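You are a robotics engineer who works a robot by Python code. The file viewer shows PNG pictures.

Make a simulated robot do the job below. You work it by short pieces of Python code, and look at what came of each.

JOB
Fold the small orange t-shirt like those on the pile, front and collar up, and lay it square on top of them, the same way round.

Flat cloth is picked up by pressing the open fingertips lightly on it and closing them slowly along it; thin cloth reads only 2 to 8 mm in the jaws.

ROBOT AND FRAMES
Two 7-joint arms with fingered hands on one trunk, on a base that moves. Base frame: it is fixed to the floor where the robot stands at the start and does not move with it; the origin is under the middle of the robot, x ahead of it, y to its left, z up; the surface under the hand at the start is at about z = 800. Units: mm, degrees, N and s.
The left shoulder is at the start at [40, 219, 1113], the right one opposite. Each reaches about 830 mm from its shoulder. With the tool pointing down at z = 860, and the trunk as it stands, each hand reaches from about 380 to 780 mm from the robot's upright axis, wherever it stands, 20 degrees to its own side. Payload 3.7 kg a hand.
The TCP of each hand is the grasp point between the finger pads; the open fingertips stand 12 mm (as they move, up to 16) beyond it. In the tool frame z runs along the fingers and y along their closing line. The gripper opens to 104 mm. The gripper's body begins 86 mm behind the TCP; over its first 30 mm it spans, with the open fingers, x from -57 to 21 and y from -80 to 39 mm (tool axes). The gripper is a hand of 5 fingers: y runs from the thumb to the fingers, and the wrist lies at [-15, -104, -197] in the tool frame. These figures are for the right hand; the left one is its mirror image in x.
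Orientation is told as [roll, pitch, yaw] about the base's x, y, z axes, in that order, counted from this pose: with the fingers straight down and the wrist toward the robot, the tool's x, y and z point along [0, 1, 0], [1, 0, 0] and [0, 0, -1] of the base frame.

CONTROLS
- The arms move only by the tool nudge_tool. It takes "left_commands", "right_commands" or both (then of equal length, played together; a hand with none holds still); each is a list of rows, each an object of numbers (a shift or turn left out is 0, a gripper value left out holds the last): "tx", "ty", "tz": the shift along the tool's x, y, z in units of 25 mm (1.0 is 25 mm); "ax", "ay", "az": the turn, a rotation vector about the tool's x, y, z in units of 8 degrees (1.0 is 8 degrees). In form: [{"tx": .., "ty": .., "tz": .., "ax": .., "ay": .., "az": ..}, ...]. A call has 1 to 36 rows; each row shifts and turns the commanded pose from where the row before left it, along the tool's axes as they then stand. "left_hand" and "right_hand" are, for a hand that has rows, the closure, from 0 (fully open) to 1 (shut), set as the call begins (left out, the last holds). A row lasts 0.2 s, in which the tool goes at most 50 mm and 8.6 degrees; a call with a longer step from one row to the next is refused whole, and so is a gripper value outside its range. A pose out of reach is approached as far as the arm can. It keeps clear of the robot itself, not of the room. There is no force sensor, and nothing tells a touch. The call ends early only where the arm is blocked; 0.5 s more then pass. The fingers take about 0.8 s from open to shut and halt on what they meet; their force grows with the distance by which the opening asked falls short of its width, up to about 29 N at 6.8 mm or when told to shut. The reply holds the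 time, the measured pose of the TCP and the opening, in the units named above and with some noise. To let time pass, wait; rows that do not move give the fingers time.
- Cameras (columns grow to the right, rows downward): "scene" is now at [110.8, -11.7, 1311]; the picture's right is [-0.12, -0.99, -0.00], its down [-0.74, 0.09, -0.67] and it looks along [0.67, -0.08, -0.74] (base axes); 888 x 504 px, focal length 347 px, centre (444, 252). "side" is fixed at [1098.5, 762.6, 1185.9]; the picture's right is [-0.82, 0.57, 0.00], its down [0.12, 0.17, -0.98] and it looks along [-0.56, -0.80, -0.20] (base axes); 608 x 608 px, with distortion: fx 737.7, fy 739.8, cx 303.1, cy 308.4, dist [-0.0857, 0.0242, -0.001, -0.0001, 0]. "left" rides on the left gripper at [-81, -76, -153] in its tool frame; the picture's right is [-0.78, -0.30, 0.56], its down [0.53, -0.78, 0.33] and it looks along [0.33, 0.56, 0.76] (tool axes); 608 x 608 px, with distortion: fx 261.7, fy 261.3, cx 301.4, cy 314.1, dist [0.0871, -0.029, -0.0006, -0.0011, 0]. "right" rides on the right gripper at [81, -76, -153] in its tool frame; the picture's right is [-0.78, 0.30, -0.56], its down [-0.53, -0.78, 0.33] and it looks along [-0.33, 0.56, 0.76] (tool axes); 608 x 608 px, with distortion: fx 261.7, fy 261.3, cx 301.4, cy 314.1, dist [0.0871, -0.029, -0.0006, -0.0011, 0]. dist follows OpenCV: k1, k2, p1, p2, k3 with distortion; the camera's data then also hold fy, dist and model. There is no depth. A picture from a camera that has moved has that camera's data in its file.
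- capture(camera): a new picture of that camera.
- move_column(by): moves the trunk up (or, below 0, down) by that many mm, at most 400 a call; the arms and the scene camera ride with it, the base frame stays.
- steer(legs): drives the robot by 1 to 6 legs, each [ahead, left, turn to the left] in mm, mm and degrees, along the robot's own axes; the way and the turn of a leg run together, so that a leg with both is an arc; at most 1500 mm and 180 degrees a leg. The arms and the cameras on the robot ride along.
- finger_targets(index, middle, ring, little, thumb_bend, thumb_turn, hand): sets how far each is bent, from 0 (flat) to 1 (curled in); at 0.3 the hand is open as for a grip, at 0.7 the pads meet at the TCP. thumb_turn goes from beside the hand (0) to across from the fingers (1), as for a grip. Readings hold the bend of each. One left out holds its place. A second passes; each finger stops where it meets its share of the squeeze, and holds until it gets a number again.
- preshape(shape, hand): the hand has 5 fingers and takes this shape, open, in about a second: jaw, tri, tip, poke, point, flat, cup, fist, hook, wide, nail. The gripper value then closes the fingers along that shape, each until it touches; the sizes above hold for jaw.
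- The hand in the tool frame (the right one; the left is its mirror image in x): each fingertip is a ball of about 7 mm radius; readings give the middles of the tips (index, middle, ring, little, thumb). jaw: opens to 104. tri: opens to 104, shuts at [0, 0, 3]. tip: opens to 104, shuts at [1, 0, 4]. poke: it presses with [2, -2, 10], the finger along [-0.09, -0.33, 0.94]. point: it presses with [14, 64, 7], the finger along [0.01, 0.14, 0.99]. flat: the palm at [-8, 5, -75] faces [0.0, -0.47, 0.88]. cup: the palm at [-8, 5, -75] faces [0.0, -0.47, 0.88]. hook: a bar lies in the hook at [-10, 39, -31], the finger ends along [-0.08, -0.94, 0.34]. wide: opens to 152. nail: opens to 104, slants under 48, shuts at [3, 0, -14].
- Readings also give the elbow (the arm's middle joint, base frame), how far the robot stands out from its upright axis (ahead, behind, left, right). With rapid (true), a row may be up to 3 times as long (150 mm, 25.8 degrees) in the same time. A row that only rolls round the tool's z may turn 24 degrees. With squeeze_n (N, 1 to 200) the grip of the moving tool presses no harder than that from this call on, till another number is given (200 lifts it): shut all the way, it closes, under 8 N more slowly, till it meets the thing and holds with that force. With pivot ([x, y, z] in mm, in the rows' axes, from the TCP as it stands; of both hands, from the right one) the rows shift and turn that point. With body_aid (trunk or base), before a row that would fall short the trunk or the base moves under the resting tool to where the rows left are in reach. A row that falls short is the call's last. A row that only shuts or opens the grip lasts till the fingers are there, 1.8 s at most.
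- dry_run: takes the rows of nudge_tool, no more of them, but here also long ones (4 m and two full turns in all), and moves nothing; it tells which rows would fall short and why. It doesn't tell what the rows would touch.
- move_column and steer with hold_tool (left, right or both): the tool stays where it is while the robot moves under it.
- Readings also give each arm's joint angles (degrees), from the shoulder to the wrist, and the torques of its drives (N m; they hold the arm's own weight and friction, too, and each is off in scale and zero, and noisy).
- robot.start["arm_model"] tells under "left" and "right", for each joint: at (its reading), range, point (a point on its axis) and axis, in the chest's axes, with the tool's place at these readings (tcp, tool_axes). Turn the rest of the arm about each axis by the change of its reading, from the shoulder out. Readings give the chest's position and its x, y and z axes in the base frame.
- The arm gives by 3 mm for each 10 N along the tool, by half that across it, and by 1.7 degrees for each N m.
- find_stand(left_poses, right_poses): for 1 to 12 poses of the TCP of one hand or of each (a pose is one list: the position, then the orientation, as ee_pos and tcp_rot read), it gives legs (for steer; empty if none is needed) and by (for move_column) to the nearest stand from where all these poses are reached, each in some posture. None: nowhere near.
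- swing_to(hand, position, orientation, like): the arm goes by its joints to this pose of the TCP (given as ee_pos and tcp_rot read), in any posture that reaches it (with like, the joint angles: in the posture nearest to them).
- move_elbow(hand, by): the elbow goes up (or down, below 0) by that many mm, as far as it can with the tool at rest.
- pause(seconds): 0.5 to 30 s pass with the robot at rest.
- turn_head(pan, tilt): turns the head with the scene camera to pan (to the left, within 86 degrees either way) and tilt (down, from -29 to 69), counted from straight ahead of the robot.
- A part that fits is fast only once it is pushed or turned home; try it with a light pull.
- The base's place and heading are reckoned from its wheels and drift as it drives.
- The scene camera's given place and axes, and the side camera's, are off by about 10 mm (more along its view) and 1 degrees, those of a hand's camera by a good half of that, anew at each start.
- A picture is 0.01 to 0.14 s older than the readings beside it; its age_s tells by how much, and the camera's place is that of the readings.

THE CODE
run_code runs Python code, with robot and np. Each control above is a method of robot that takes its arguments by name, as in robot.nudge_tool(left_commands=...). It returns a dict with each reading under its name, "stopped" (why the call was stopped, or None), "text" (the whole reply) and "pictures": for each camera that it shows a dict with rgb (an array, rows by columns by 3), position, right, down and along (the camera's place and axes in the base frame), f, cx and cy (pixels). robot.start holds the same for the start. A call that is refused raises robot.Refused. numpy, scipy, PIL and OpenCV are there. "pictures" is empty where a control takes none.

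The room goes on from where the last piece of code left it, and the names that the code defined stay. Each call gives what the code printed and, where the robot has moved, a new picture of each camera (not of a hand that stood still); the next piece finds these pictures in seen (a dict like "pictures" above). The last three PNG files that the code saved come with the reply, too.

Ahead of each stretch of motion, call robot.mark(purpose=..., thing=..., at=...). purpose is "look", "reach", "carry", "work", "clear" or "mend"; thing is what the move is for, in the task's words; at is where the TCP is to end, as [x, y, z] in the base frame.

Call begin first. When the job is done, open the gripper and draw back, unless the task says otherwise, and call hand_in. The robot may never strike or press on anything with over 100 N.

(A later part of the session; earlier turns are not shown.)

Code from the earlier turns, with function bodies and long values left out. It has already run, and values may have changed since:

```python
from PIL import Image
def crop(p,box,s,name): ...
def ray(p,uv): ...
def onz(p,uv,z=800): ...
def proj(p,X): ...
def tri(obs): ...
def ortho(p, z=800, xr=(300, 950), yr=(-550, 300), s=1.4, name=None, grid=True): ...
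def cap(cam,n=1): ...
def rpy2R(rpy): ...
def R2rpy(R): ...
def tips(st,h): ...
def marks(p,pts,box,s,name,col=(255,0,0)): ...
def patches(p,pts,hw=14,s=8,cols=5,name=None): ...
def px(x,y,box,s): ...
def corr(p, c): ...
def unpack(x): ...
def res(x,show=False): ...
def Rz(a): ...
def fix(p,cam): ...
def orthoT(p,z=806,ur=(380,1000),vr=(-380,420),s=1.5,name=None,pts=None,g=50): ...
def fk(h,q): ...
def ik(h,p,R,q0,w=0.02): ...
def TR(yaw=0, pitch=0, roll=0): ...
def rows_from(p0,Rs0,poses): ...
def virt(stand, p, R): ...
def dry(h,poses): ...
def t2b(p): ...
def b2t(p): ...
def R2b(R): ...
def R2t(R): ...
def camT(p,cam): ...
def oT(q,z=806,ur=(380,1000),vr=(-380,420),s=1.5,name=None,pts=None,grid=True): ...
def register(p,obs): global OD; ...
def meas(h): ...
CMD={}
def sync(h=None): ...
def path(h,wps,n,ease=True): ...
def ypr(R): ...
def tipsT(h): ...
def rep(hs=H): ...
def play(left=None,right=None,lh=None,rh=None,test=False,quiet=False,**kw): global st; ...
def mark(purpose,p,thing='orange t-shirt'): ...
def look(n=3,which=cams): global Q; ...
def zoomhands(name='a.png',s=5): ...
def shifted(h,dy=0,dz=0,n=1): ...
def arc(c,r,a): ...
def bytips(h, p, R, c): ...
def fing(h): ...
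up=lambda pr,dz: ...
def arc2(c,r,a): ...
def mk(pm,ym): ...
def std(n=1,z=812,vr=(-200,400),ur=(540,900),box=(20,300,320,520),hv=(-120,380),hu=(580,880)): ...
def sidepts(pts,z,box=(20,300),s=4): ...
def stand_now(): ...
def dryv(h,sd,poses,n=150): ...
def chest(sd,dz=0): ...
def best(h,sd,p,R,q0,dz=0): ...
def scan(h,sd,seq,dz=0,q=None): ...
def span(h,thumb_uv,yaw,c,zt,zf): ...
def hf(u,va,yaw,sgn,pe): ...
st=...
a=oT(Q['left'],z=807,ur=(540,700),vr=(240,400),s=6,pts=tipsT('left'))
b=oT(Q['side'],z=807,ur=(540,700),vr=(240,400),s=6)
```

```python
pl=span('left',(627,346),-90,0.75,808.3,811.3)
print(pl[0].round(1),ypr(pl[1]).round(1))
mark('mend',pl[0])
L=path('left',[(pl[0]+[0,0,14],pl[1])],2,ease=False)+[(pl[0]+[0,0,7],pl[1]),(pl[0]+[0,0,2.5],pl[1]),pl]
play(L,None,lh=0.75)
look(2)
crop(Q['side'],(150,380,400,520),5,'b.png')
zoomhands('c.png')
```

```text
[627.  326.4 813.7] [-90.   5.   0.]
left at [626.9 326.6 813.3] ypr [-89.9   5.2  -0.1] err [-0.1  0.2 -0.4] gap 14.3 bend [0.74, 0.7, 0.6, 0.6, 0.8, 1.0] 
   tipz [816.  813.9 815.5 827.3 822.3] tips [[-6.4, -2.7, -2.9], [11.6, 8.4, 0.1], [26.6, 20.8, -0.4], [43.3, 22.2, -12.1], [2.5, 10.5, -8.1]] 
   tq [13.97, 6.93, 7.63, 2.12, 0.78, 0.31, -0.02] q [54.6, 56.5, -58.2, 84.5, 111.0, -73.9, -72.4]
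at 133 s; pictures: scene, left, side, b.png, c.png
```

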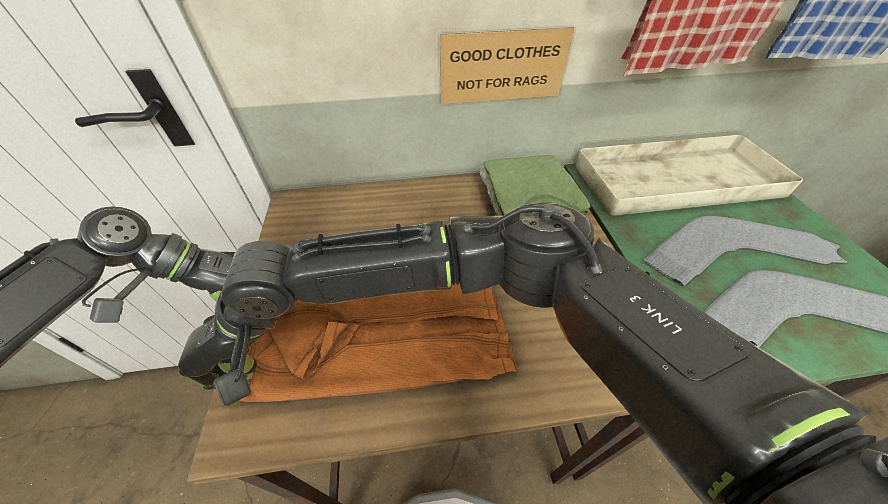

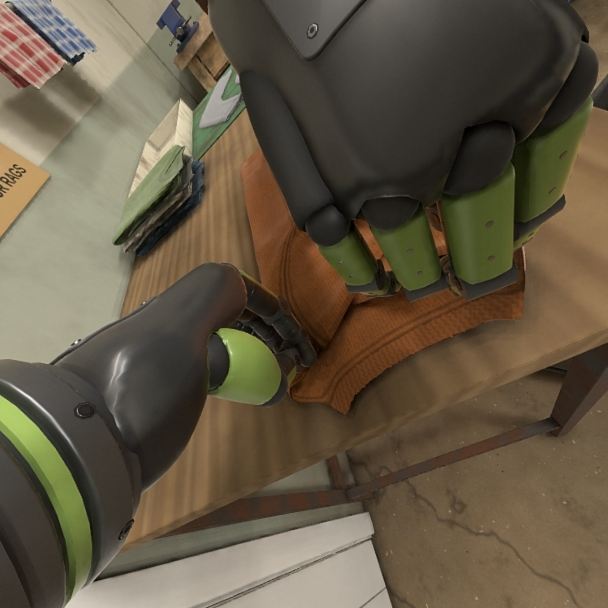

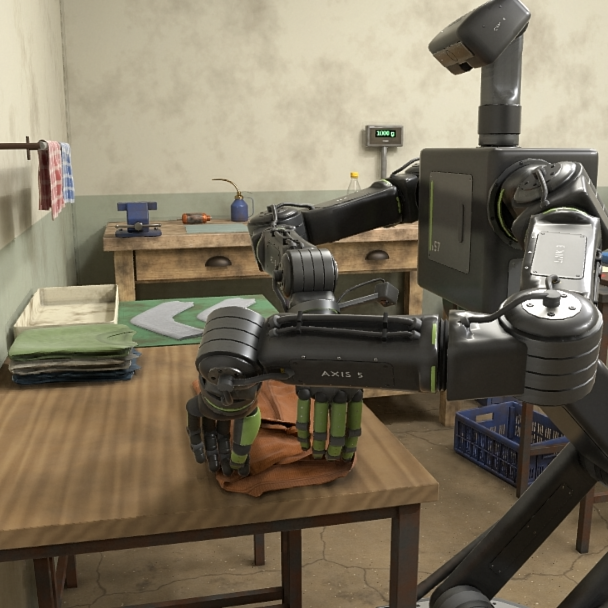

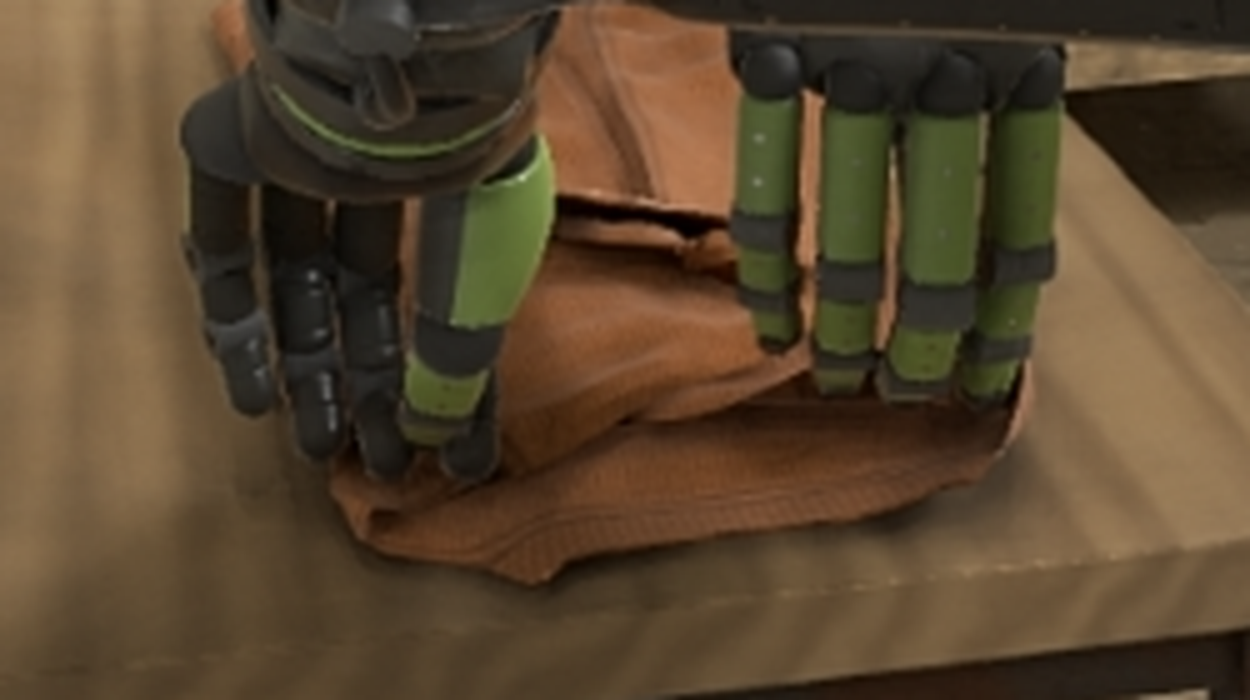

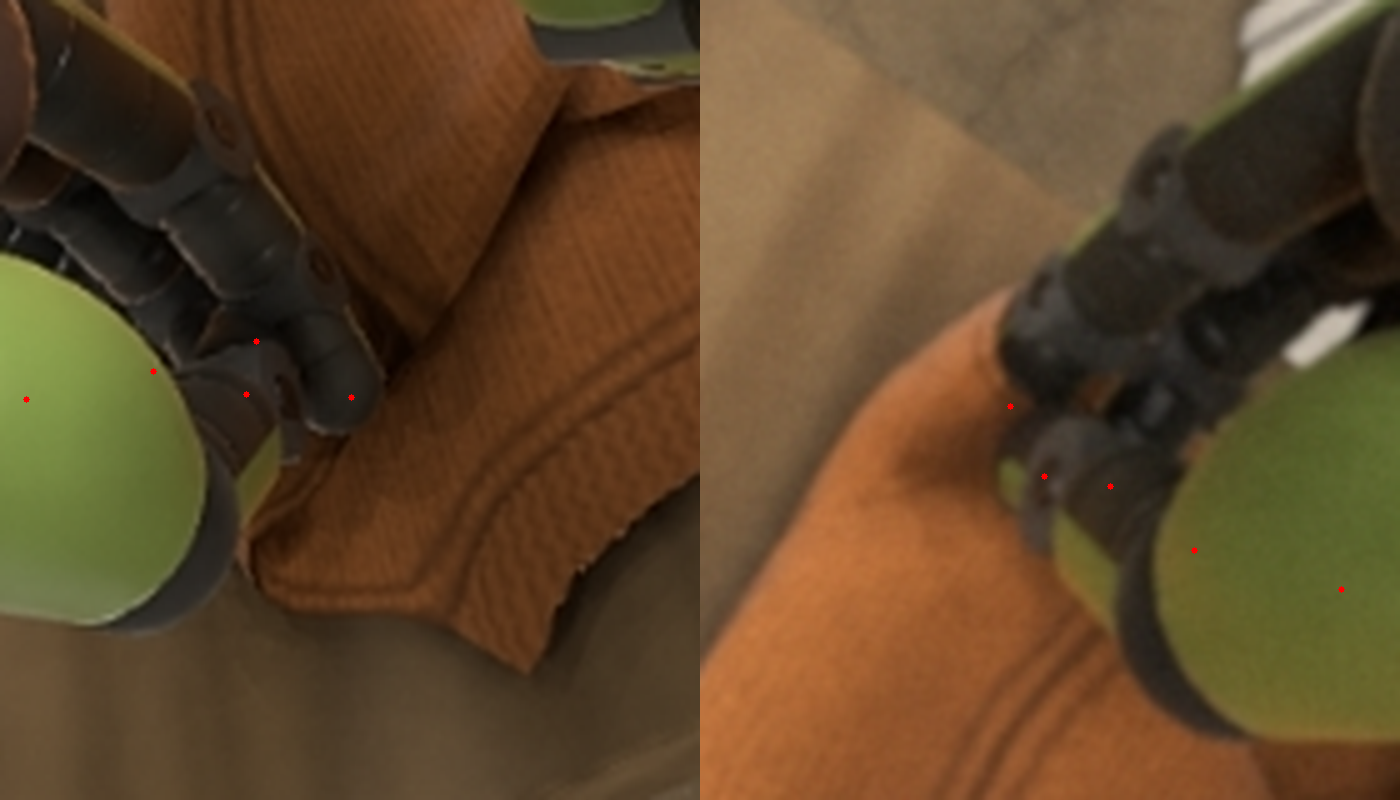

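```python
play(shifted('left',0,17,2),None)
play(shifted('left',0,2,2),None,lh=0.45)
look(1)
crop(Q['side'],(150,380,400,520),5,'b.png')
zoomhands('c.png')
```

```text
left at [626.5 326.4 829.8] ypr [-89.9   5.1   0. ] err [-0.5 -0.  -0.9] gap 14.3 bend [0.74, 0.7, 0.6, 0.6, 0.8, 1.0] 
   tipz [832.4 831.1 832.  843.8 837.4] tips [[-6.4, -2.7, -2.9], [11.6, 9.4, -0.5], [26.6, 20.8, -0.4], [43.3, 22.2, -12.1], [1.7, 8.0, -6.9]] 
   tq [14.54, 6.73, 7.68, 1.82, 0.86, 0.19, 0.04] q [55.9, 57.1, -57.5, 85.8, 111.2, -75.2, -70.6]
left at [627.1 326.3 832.2] ypr [-89.9   5.1   0. ] err [ 0.1 -0.1 -0.5] gap 54.1 bend [0.48, 0.48, 0.48, 0.48, 0.5, 1.0] 
   tipz [831.4 831.1 835.5 847.  826.1] tips [[-5.9, 36.4, 4.1], [10.9, 35.0, 4.2], [27.1, 36.4, -0.1], [41.5, 37.5, -11.5], [-0.5, -35.8, 2.9]] 
   tq [14.27, 5.74, 7.73, 1.44, 0.84, 0.29, 0.01] q [56.2, 57.1, -57.4, 85.7, 111.3, -75.5, -70.4]
at 137 s; pictures: scene, left, side, b.png, c.png
```

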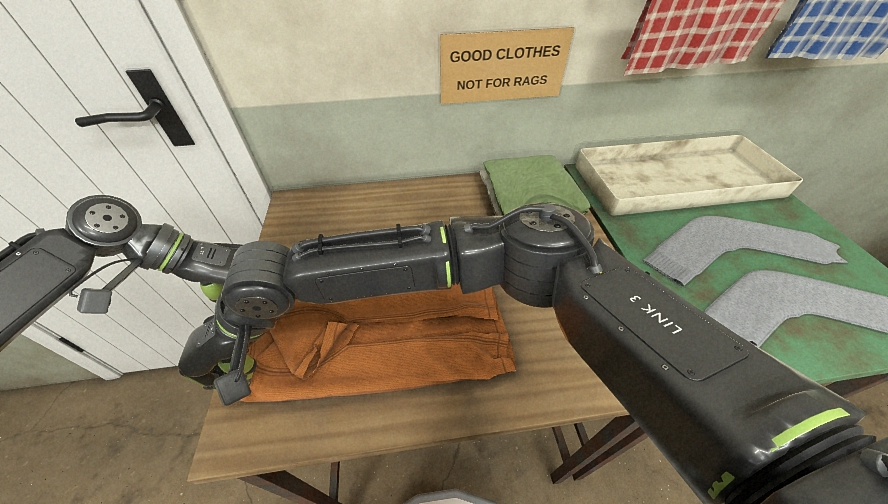

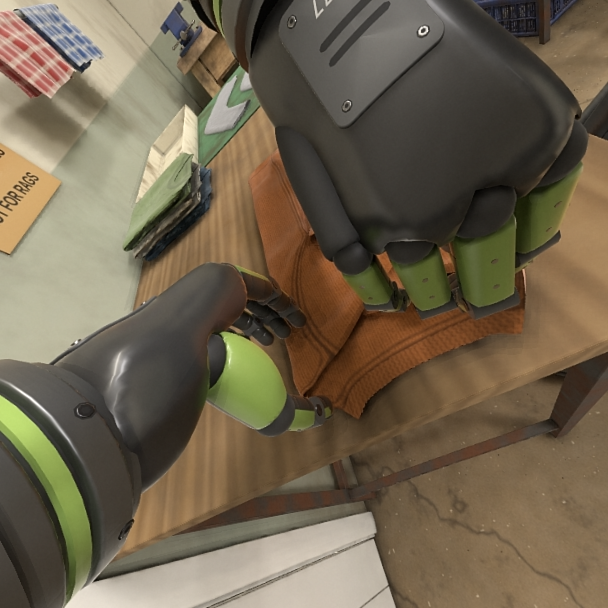

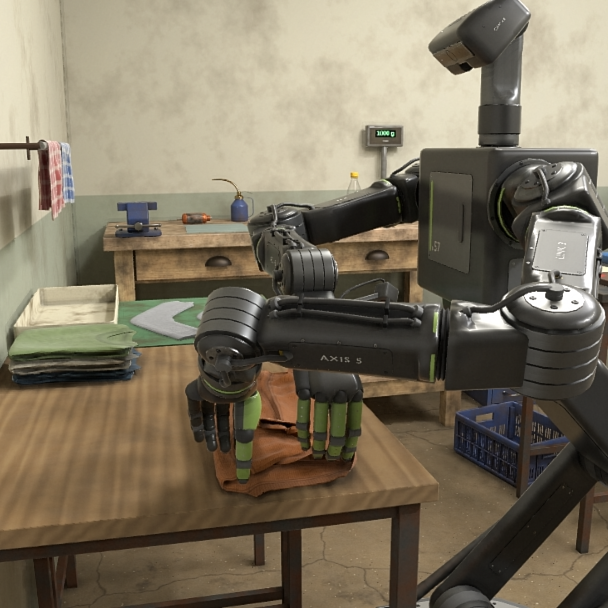

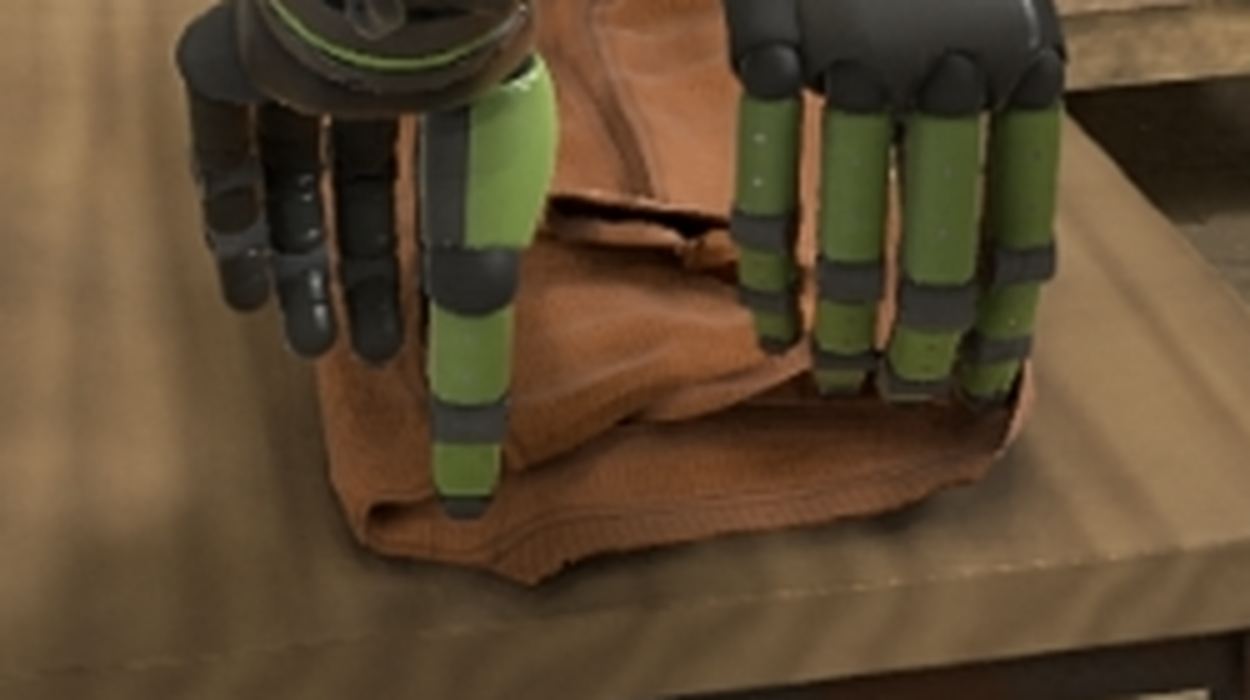

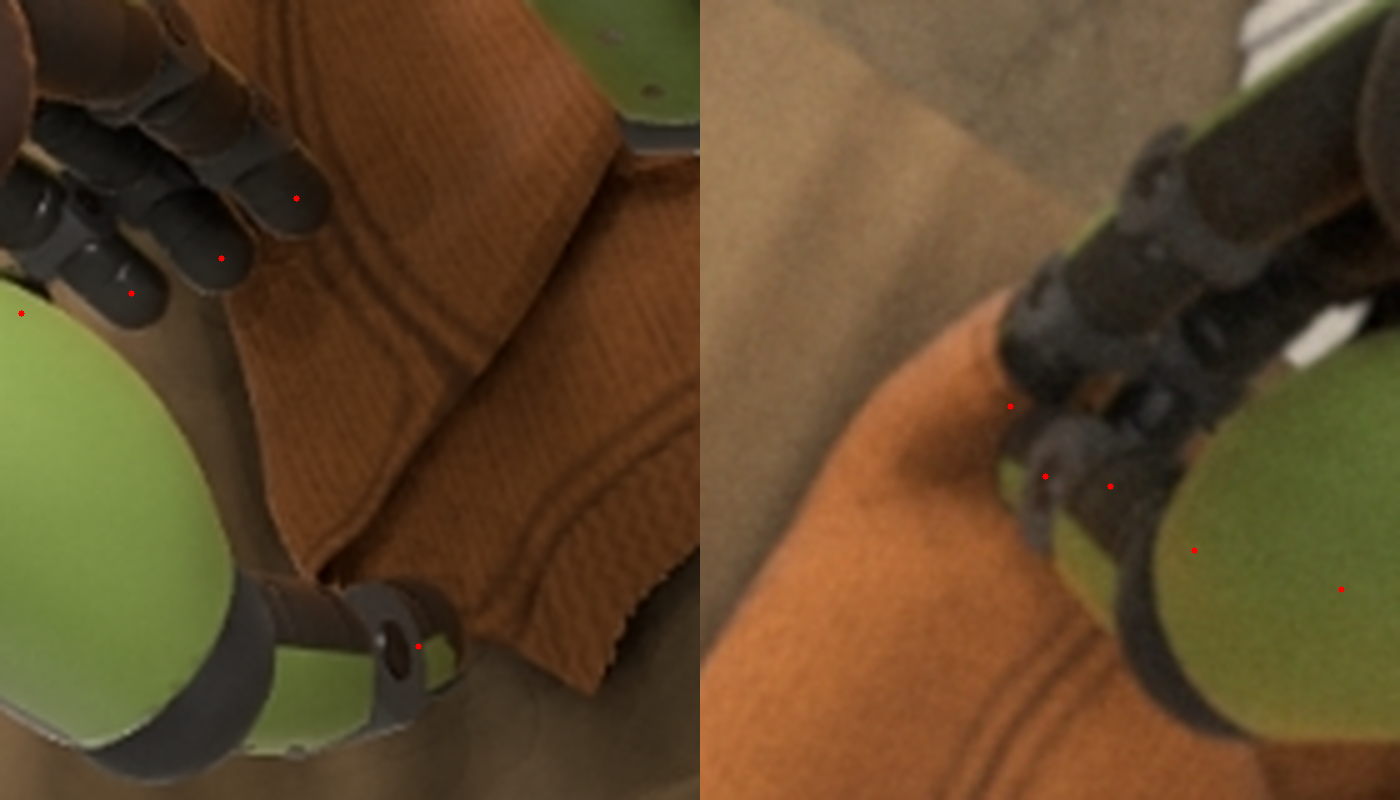

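```python
def span2(thumb_uv,yaw,c,zt,zf,tz=2.9,fz=4.2):
    g=52*(1-c)+7
    pit=-np.degrees(np.arcsin((zt-zf-(fz-tz))/(2*g))); R=TR(yaw,pit)
    return np.array([*thumb_uv,zt])-R@np.array([0,-g,tz]),R
pl=span2((626,347),-90,0.72,808.2,811.2)
print(pl[0].round(1),ypr(pl[1]).round(1))
L=path('left',[(pl[0]+[0,0,13],pl[1])],3,ease=False)
play(L,None,lh=0.72)
if abs(st['left_finger_gap']-29)<5:
    play([(pl[0]+[0,0,6],pl[1]),(pl[0]+[0,0,2],pl[1]),pl],None)
look(2)
crop(Q['side'],(150,380,400,520),5,'b.png')
zoomhands('c.png')
```

```text
[626.  325.8 813.2] [-90.    5.7   0. ]
left at [626.8 325.5 825.2] ypr [-89.9   5.7  -0.1] err [ 0.8 -0.3 -1. ] gap 27.5 bend [0.62, 0.6, 0.58, 0.59, 0.61, 1.0] 
   tipz [824.3 824.1 826.2 839.5 821.7] tips [[-6.0, 19.3, 2.8], [10.7, 20.8, 3.2], [26.5, 22.9, 1.2], [42.0, 24.2, -12.0], [-1.0, -16.9, 1.8]] 
   tq [13.92, 6.97, 7.76, 1.62, 0.88, 0.25, 0.0] q [55.2, 56.8, -57.3, 85.2, 111.6, -74.9, -71.5]
left at [626.3 326.5 814.9] ypr [-89.8   5.6   0. ] err [0.3 0.7 1.7] gap 29.9 bend [0.59, 0.59, 0.58, 0.59, 0.59, 1.0] 
   tipz [813.7 813.7 815.9 829.2 809.1] tips [[-6.2, 21.4, 3.3], [11.1, 21.8, 3.3], [26.5, 22.9, 1.2], [42.0, 24.2, -12.0], [-0.1, -22.0, 3.7]] 
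   tq [11.93, 5.44, 5.52, 1.23, 0.21, 0.2, -0.01] q [54.1, 56.5, -57.3, 84.4, 111.2, -74.2, -72.5]
at 140 s; pictures: scene, left, side, b.png, c.png
```

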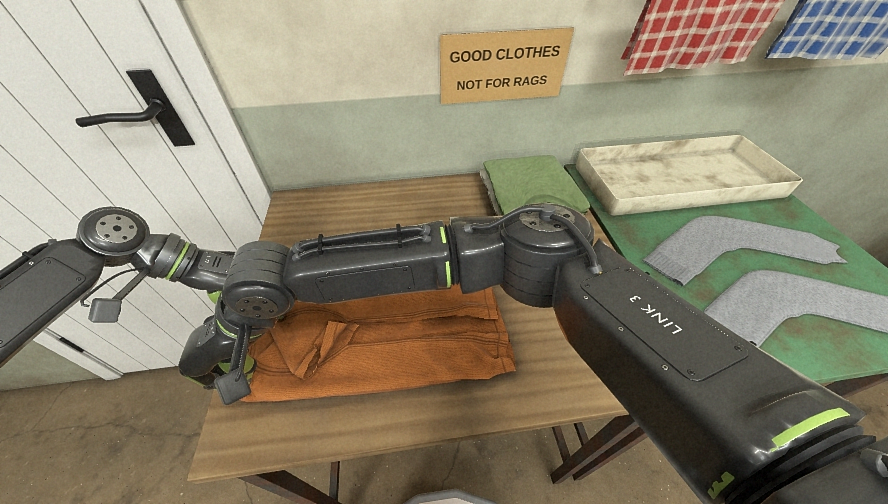

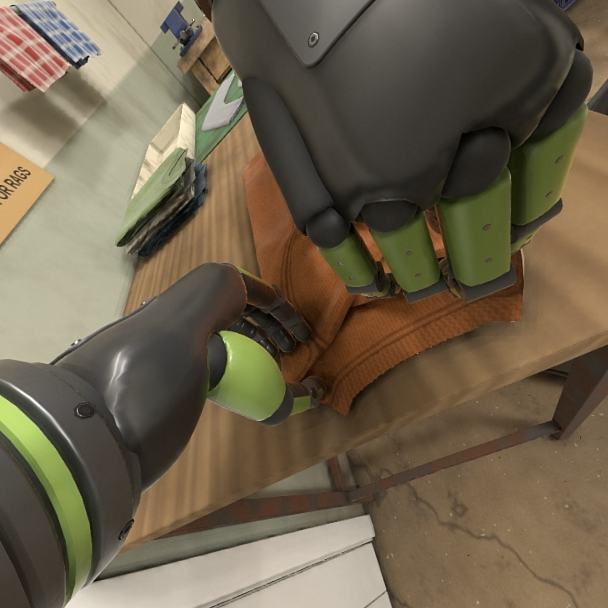

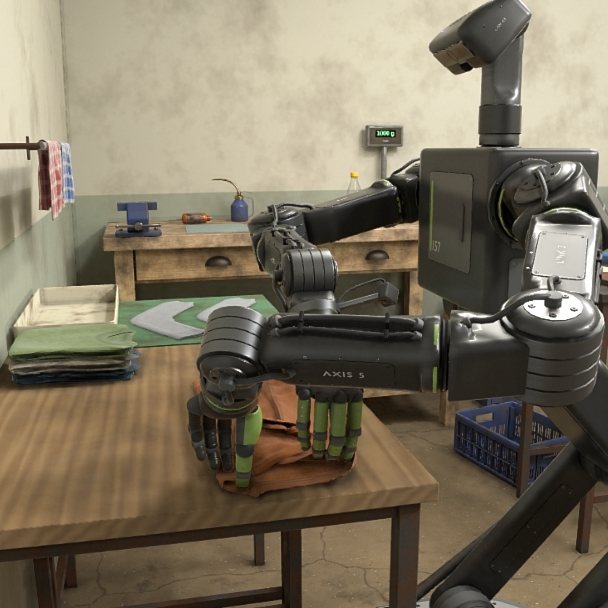

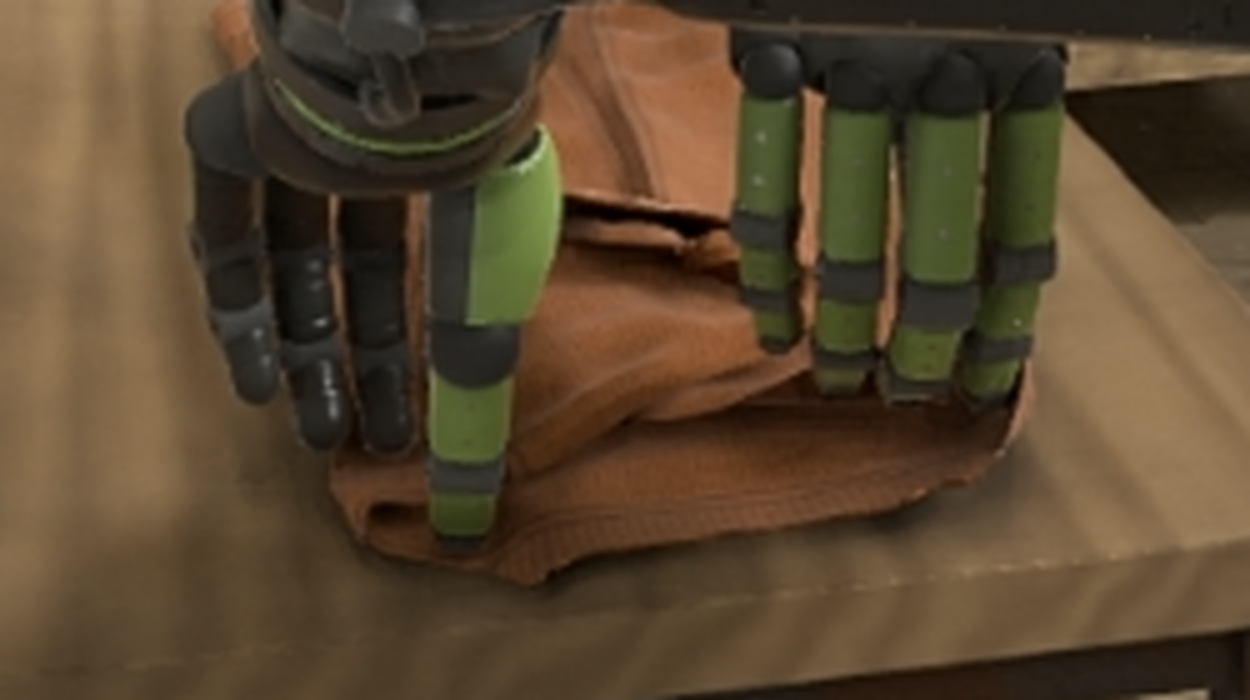

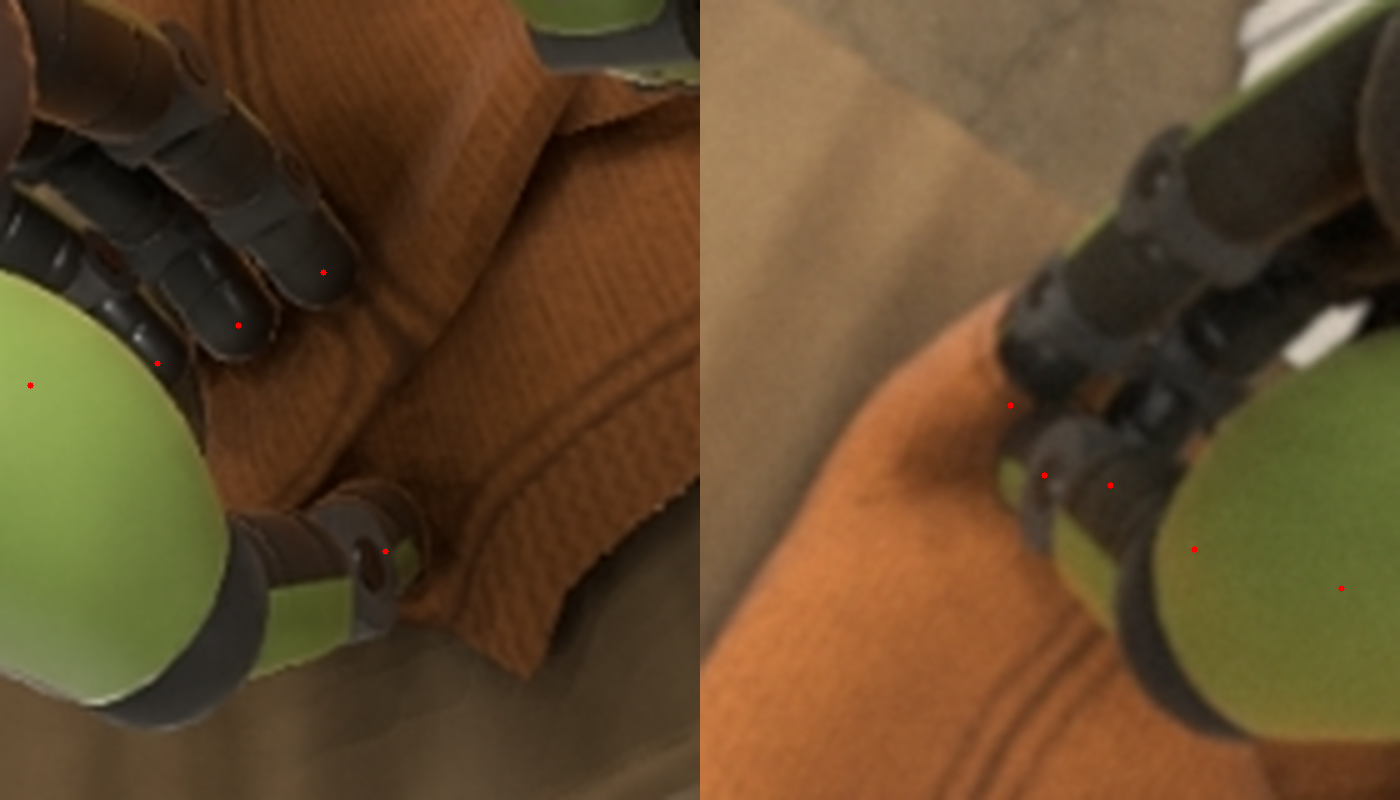

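```python
p,R=CMD['left']
play([(p+[0,0,-1.3],TR(-90,4.0))],None)
play(shifted('left',2.5,-0.4,2),None,lh=0.82)
look(2)
crop(Q['side'],(150,380,400,520),5,'b.png')
zoomhands('c.png')
```

```text
left at [626.7 325.5 814.8] ypr [-89.9   4.    0.3] err [ 0.7 -0.3  2.9] gap 29.6 bend [0.59, 0.59, 0.58, 0.59, 0.59, 1.0] 
   tipz [813.  813.1 815.3 828.7 809.6] tips [[-6.2, 21.4, 3.3], [11.1, 21.8, 3.3], [26.7, 22.4, 1.2], [42.0, 24.2, -12.0], [-0.1, -22.0, 3.7]] 
   tq [11.58, 5.66, 5.6, 0.92, 0.16, 0.14, -0.08] q [54.7, 56.4, -57.9, 85.4, 109.5, -74.0, -71.2]
left at [626.7 322.4 813.4] ypr [-89.9   4.3   0.3] err [ 0.7 -0.9  1.7] gap 15.6 bend [0.68, 0.66, 0.66, 0.67, 0.65, 1.0] 
   tipz [811.4 812.2 812.9 826.8 814.2] tips [[-6.5, 11.7, 2.9], [11.1, 13.1, 2.2], [26.9, 11.8, 1.5], [42.7, 13.9, -12.2], [-0.9, -3.7, -1.1]] 
   tq [11.68, 6.83, 6.25, 1.13, 0.13, 0.12, -0.08] q [54.5, 56.2, -57.9, 85.5, 109.5, -73.7, -71.1]
at 142 s; pictures: scene, left, side, b.png, c.png
```

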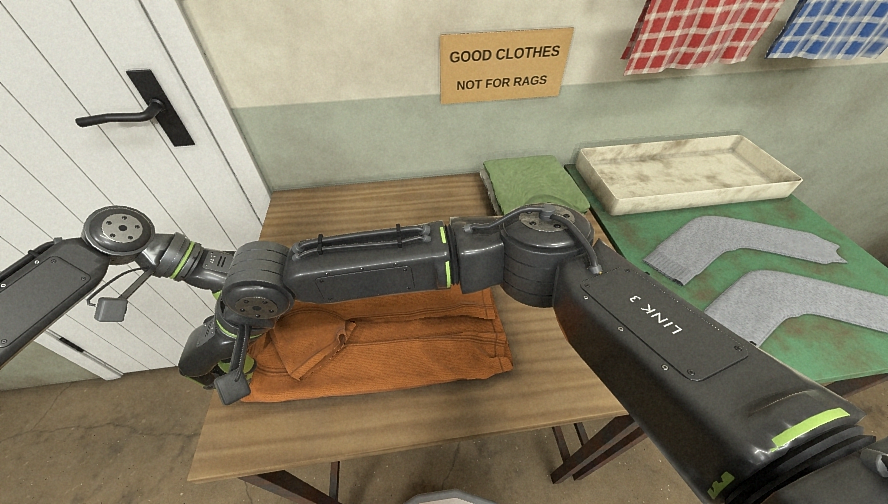

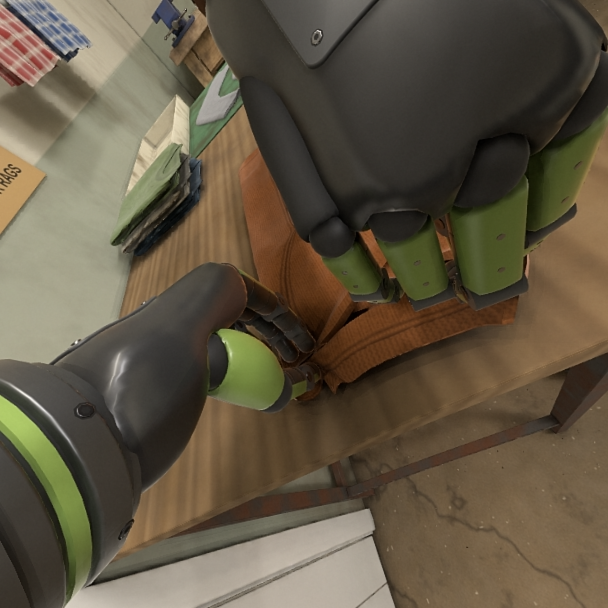

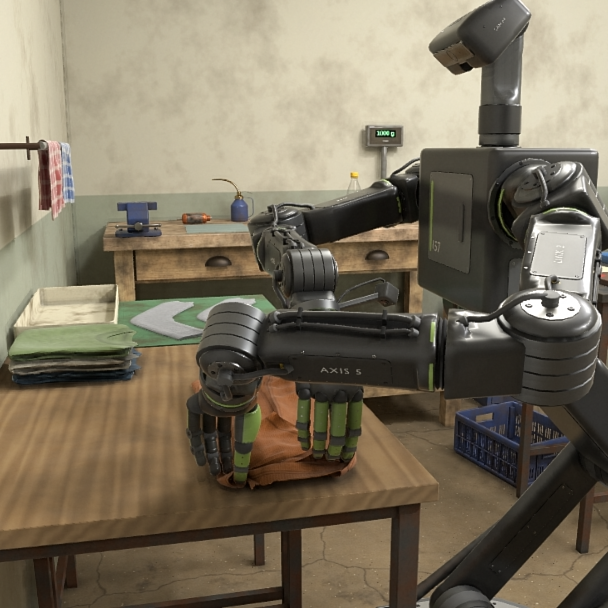

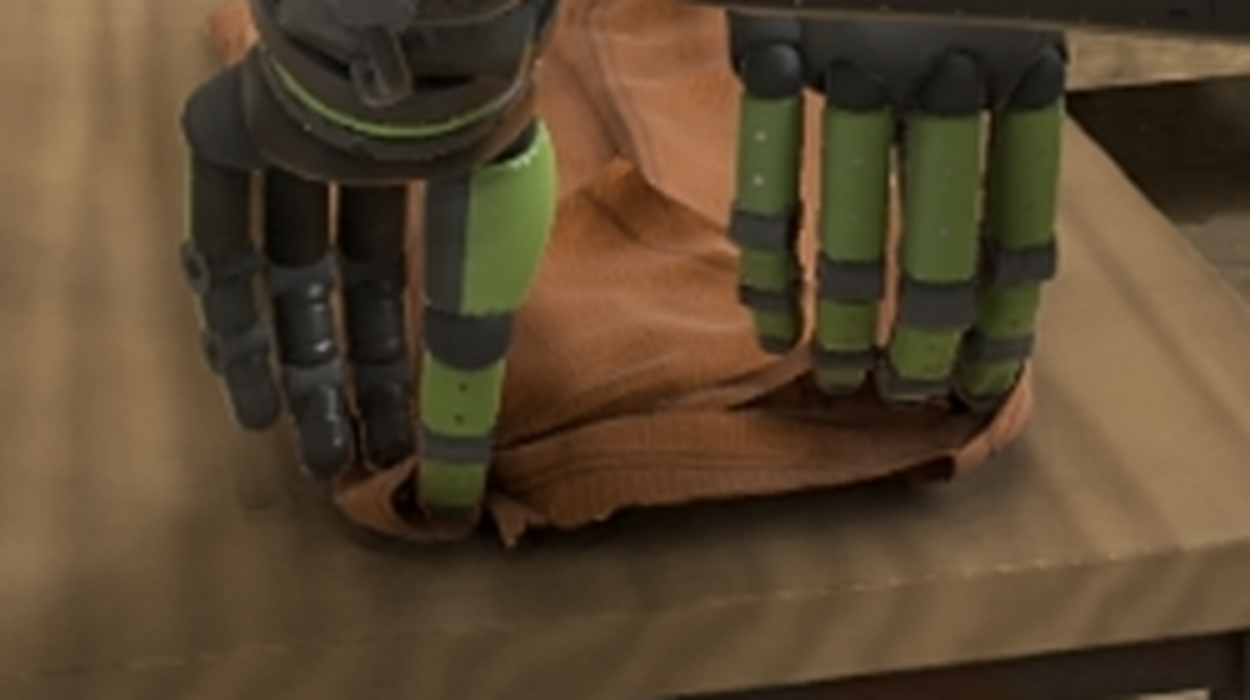

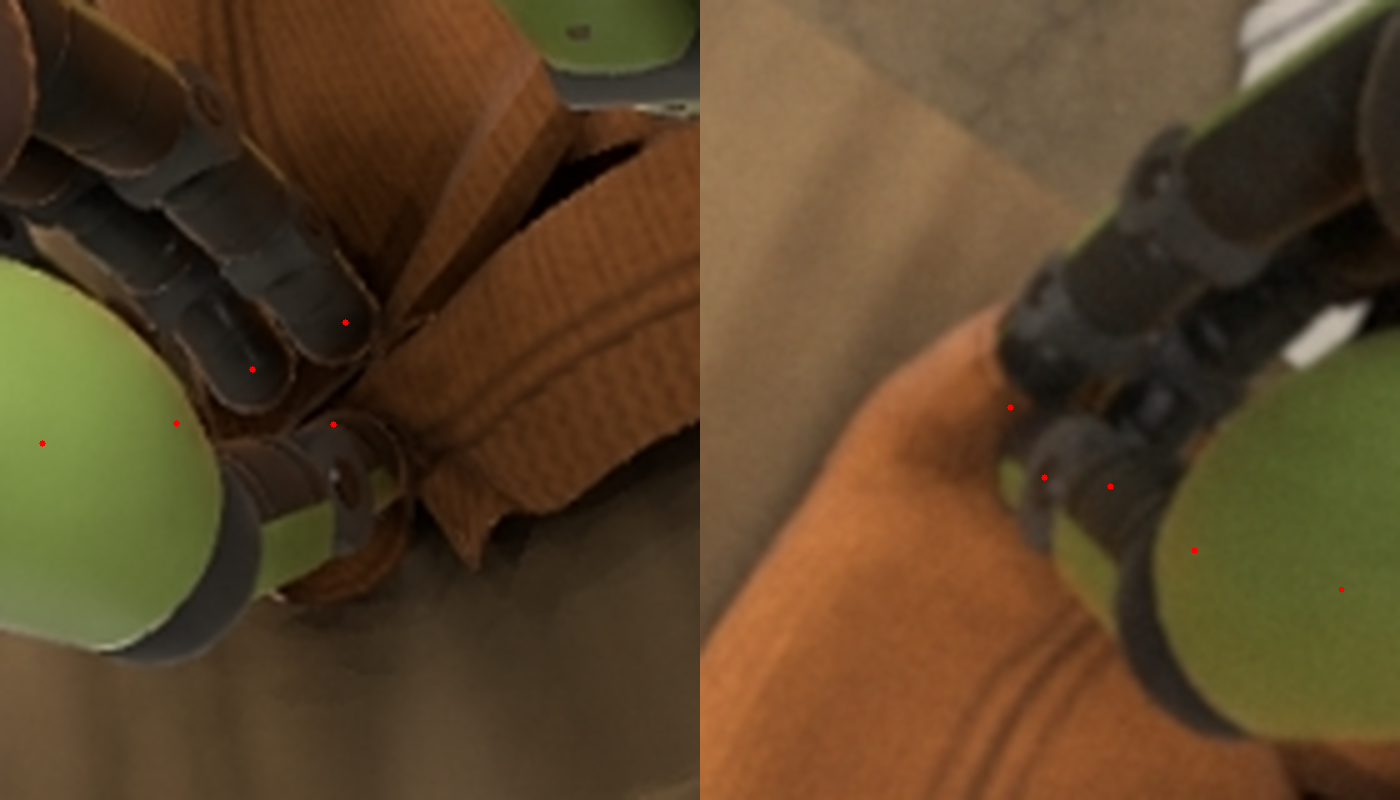

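```python
play(shifted('left',1.5,0,3),None,lh=1.0)
mark('work',(565,318,850))
play(shifted('left',0,19,3),None)
look(2)
crop(Q['side'],(150,380,400,520),5,'b.png')
zoomhands('c.png')
```

```text
left at [626.4 321.6 813.8] ypr [-89.9   4.3   0.2] err [ 0.4 -0.2  2. ] gap 6.8 bend [0.69, 0.7, 0.7, 0.71, 0.69, 1.0] 
   tipz [811.8 811.6 813.5 826.9 813.4] tips [[-2.0, 10.0, 2.8], [11.1, 9.2, 2.9], [27.0, 5.0, 0.8], [42.5, 7.4, -12.4], [1.1, -4.3, 0.1]] 
   tq [11.98, 5.75, 5.82, 0.86, -0.09, 0.28, -0.03] q [54.5, 56.1, -57.9, 85.5, 109.5, -73.7, -71.0]
left at [625.9 321.7 829.9] ypr [-89.8   4.2   0.1] err [-0.1 -0.2 -0.9] gap 6.5 bend [0.69, 0.7, 0.7, 0.71, 0.69, 1.0] 
   tipz [827.8 827.4 829.5 842.9 829.5] tips [[-2.3, 9.7, 2.8], [11.1, 9.3, 3.2], [27.0, 5.0, 0.8], [42.5, 7.4, -12.4], [1.1, -4.3, 0.1]] 
   tq [14.47, 6.47, 7.77, 1.48, 0.82, 0.23, 0.0] q [55.9, 56.7, -57.2, 86.9, 109.6, -75.1, -68.9]
at 144 s; pictures: scene, left, side, b.png, c.png
```

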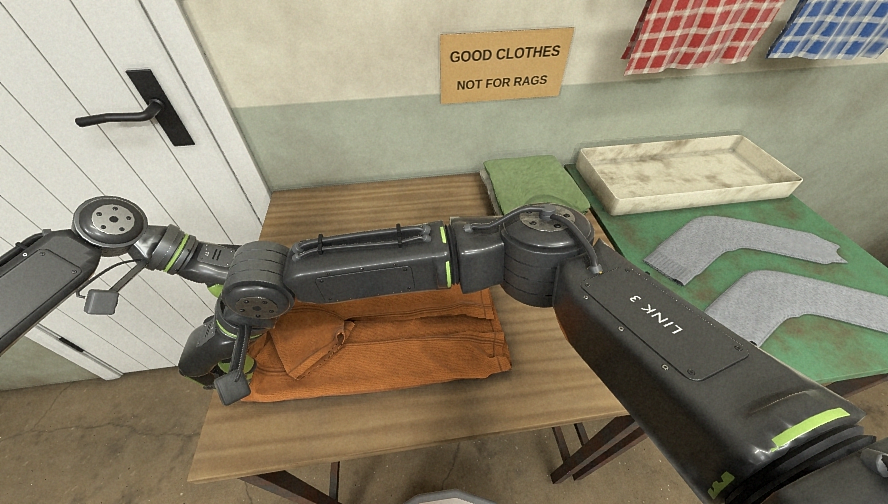

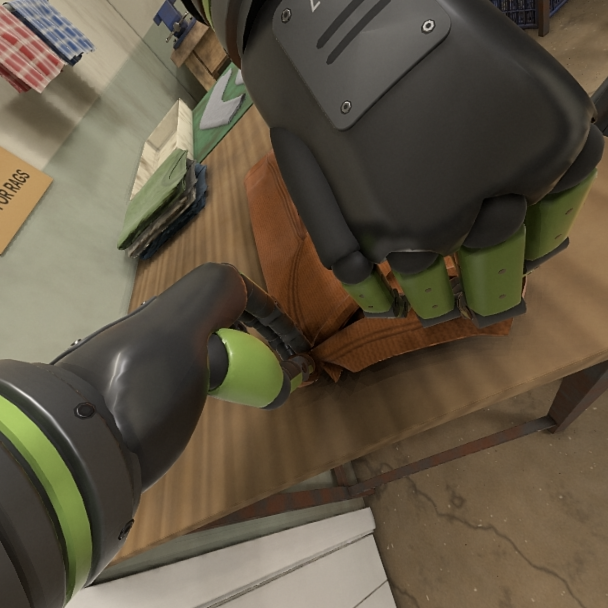

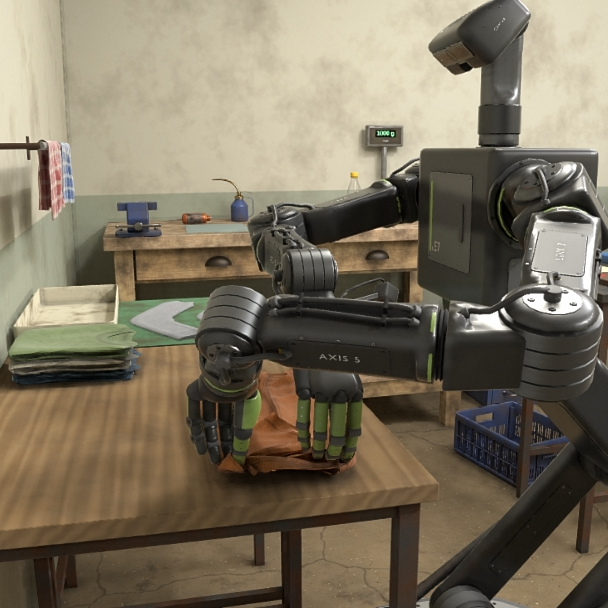

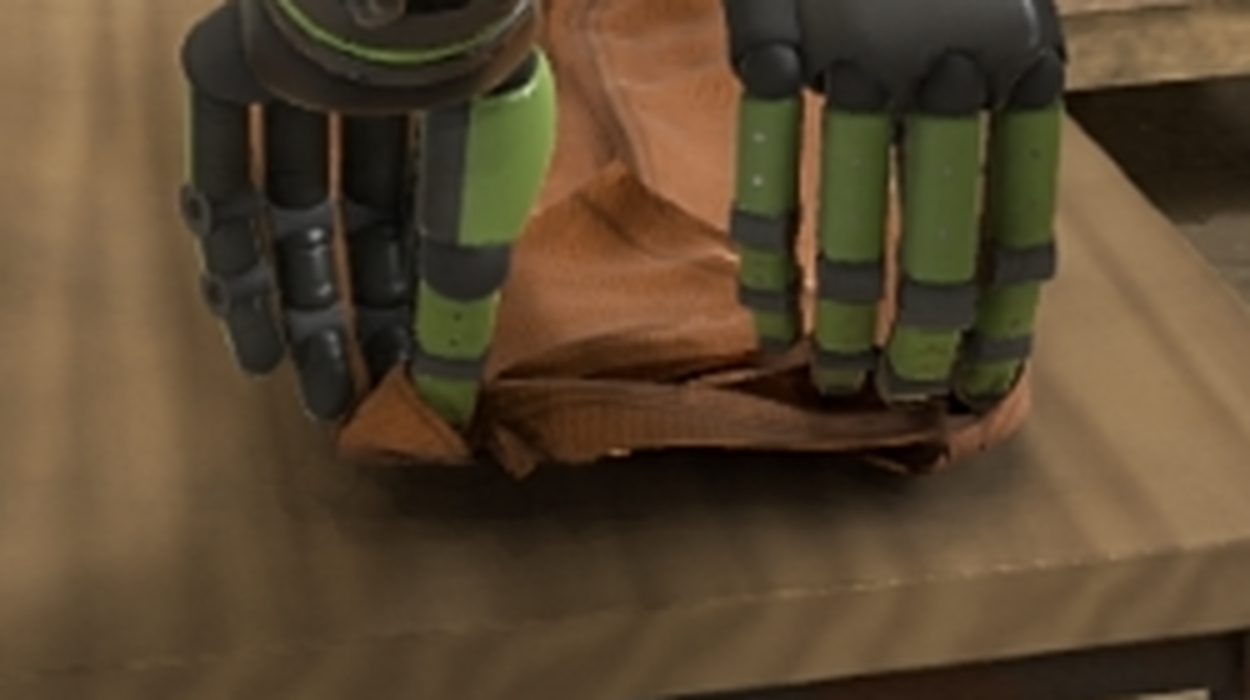

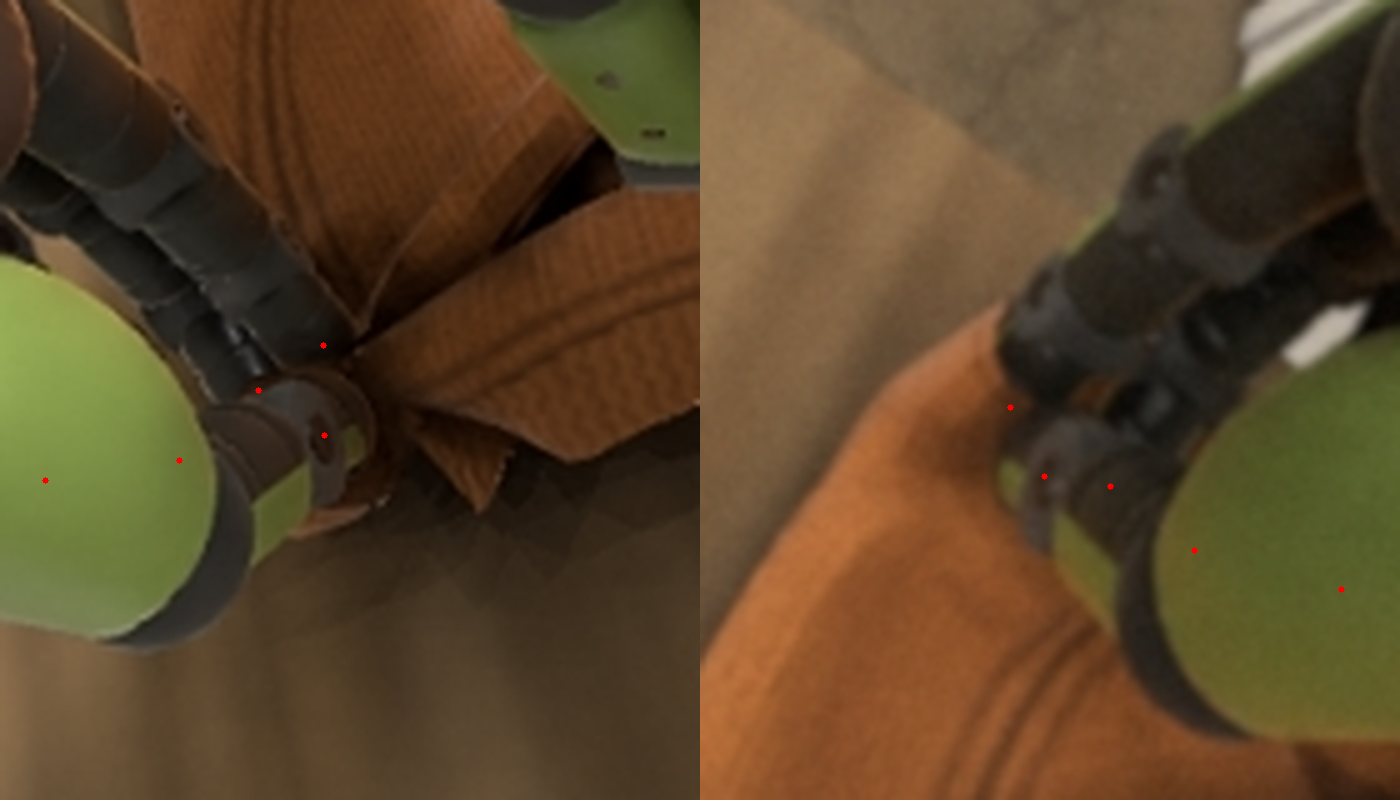

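```python
oT(Q['scene'],z=807,ur=(400,720),vr=(-150,400),s=2.2,name='a.png')
print(stand_now())
L0,R0_=CMD['left'],CMD['right']
def arc(wp,dl=0):
    Ls=[];Rs=[]
    for v,z,ph,k in wp:
        Ls.append(((626,v+3.4+dl*k,z+5.5),TR(-90,4-ph))); Rs.append(((502,v,z),TR(90,-1.7+ph)))
    return Ls,Rs
wp=[(285,892,8,0.1),(220,942,20,0.3),(146,957,32,0.5),(70,932,45,0.7),(15,882,55,0.9),(-15,850,55,1),(-60,850,55,1)]
Ls,Rs=arc(wp,8)
sd=stand_now()
scan('left',sd,[(np.array(p,float),R) for p,R in Ls]);print()
scan('right',sd,[(np.array(p,float),R) for p,R in Rs])
play(path('left',Ls,22),path('right',Rs,22),test=True)
```

```text
(np.float64(154.57620270423735), np.float64(73.38930648927536), np.float64(-0.8293896566303285))
[626. 289. 898.] [-90.  -4.   0.] q [ 67.  52. -59.  92. 103. -83. -53.] margin 32 err 0.0 elbow [ 396.  529. 1042.] w [ 641.  380. 1102.]
[626. 226. 948.] [-90. -16.   0.] q [ 82.  40. -68.  93.  97. -90. -36.] margin 25 err 0.0 elbow [ 451.  480. 1083.] w [ 641.  272. 1166.]
[626. 153. 962.] [-90. -28.   0.] q [ 95.  25. -84.  86.  98. -90. -27.] margin 25 err 0.0 elbow [ 493.  402. 1142.] w [ 641.  153. 1186.]
[626.  79. 938.] [-90. -41.   0.] q [101.   4. -98.  71. 101. -90. -23.] margin 25 err 0.0 elbow [ 509.  290. 1169.] w [ 641.   28. 1155.]
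[626.  26. 888.] [-90. -51.  -0.] q [  95.  -15. -104.   50.   97.  -94.  -26.] margin 8 err 0.0 elbow [ 496.  190. 1133.] w [ 641.  -62. 1093.]
[626.  -4. 856.] [-90. -51.  -0.] q [  88.  -22. -101.   38.   90.  -94.  -29.] margin 1 err 0.0 elbow [ 480.  151. 1099.] w [ 641.  -91. 1061.]
[626. -49. 856.] [-90. -51.  -0.] q [ 84. -39. -98.   8.  85. -94. -42.] margin -16 err 6.1 elbow [ 425.   74. 1087.] w [ 634. -130. 1063.]

[502. 285. 892.] [90.  6.  0.] q [ 82.   1. -89.  93.  81. -48.   2.] margin 24 err 0.0 elbow [ 504. -134. 1071.] w [ 517.  160. 1077.]
[502. 220. 942.] [90. 18.  0.] q [ 80.  18. -82. 109.  84. -42.  -2.] margin 35 err 0.0 elbow [ 491. -231. 1061.] w [ 517.   59. 1096.]
[502. 146. 957.] [90. 30.  0.] q [ 69.  36. -74. 119.  96. -36. -20.] margin 25 err 0.0 elbow [ 438. -322. 1023.] w [ 517.  -44. 1075.]
[502.  70. 932.] [90. 43.  0.] q [ 42.  48. -53. 119. 120. -39. -58.] margin 25 err 0.0 elbow [ 344. -373.  954.] w [ 517. -141. 1004.]
[502.  15. 882.] [90. 53. -0.] q [ 20.  48. -38. 109. 138. -52. -86.] margin 26 err 0.0 elbow [ 277. -375.  911.] w [ 517. -206.  916.]
[502. -15. 850.] [90. 53. -0.] q [ 15.  48. -33. 104. 139. -59. -92.] margin 25 err 0.0 elbow [ 260. -375.  904.] w [ 517. -236.  884.]
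[502. -60. 850.] [90. 53. -0.] q [ 10.  49. -24. 100. 139. -67. -91.] margin 25 err 0.0 elbow [ 241. -379.  904.] w [ 517. -281.  884.]
left hand would fall short: row 20, 21, 22 (row 20: joint 2 at its end (1 is at the shoulder); short by 8.0 mm and 0.0 degrees; no clear posture reaches the last pose from here; it does with the base 0.0 mm ahead and -100.0 to the left and the trunk moved by -150.0; it does with the tool turned by [-28.0, 11.0, 0.0] degrees about the base axes; with body_aid the robot looks for a place from which the rows are in reach)
left fingertips at the last pose, as now bent (base frame): [[569.0, -278.0, 845.0], [582.0, -282.0, 846.0], [597.0, -287.0, 851.0], [608.0, -303.0, 857.0], [574.0, -273.0, 858.0]]
right fingertips at the last pose, as now bent (base frame): [[450.0, -230.0, 854.0], [466.0, -239.0, 853.0], [480.0, -249.0, 851.0], [490.0, -263.0, 860.0], [453.0, -241.0, 850.0]]
at 144 s; pictures: scene, side, a.png
```

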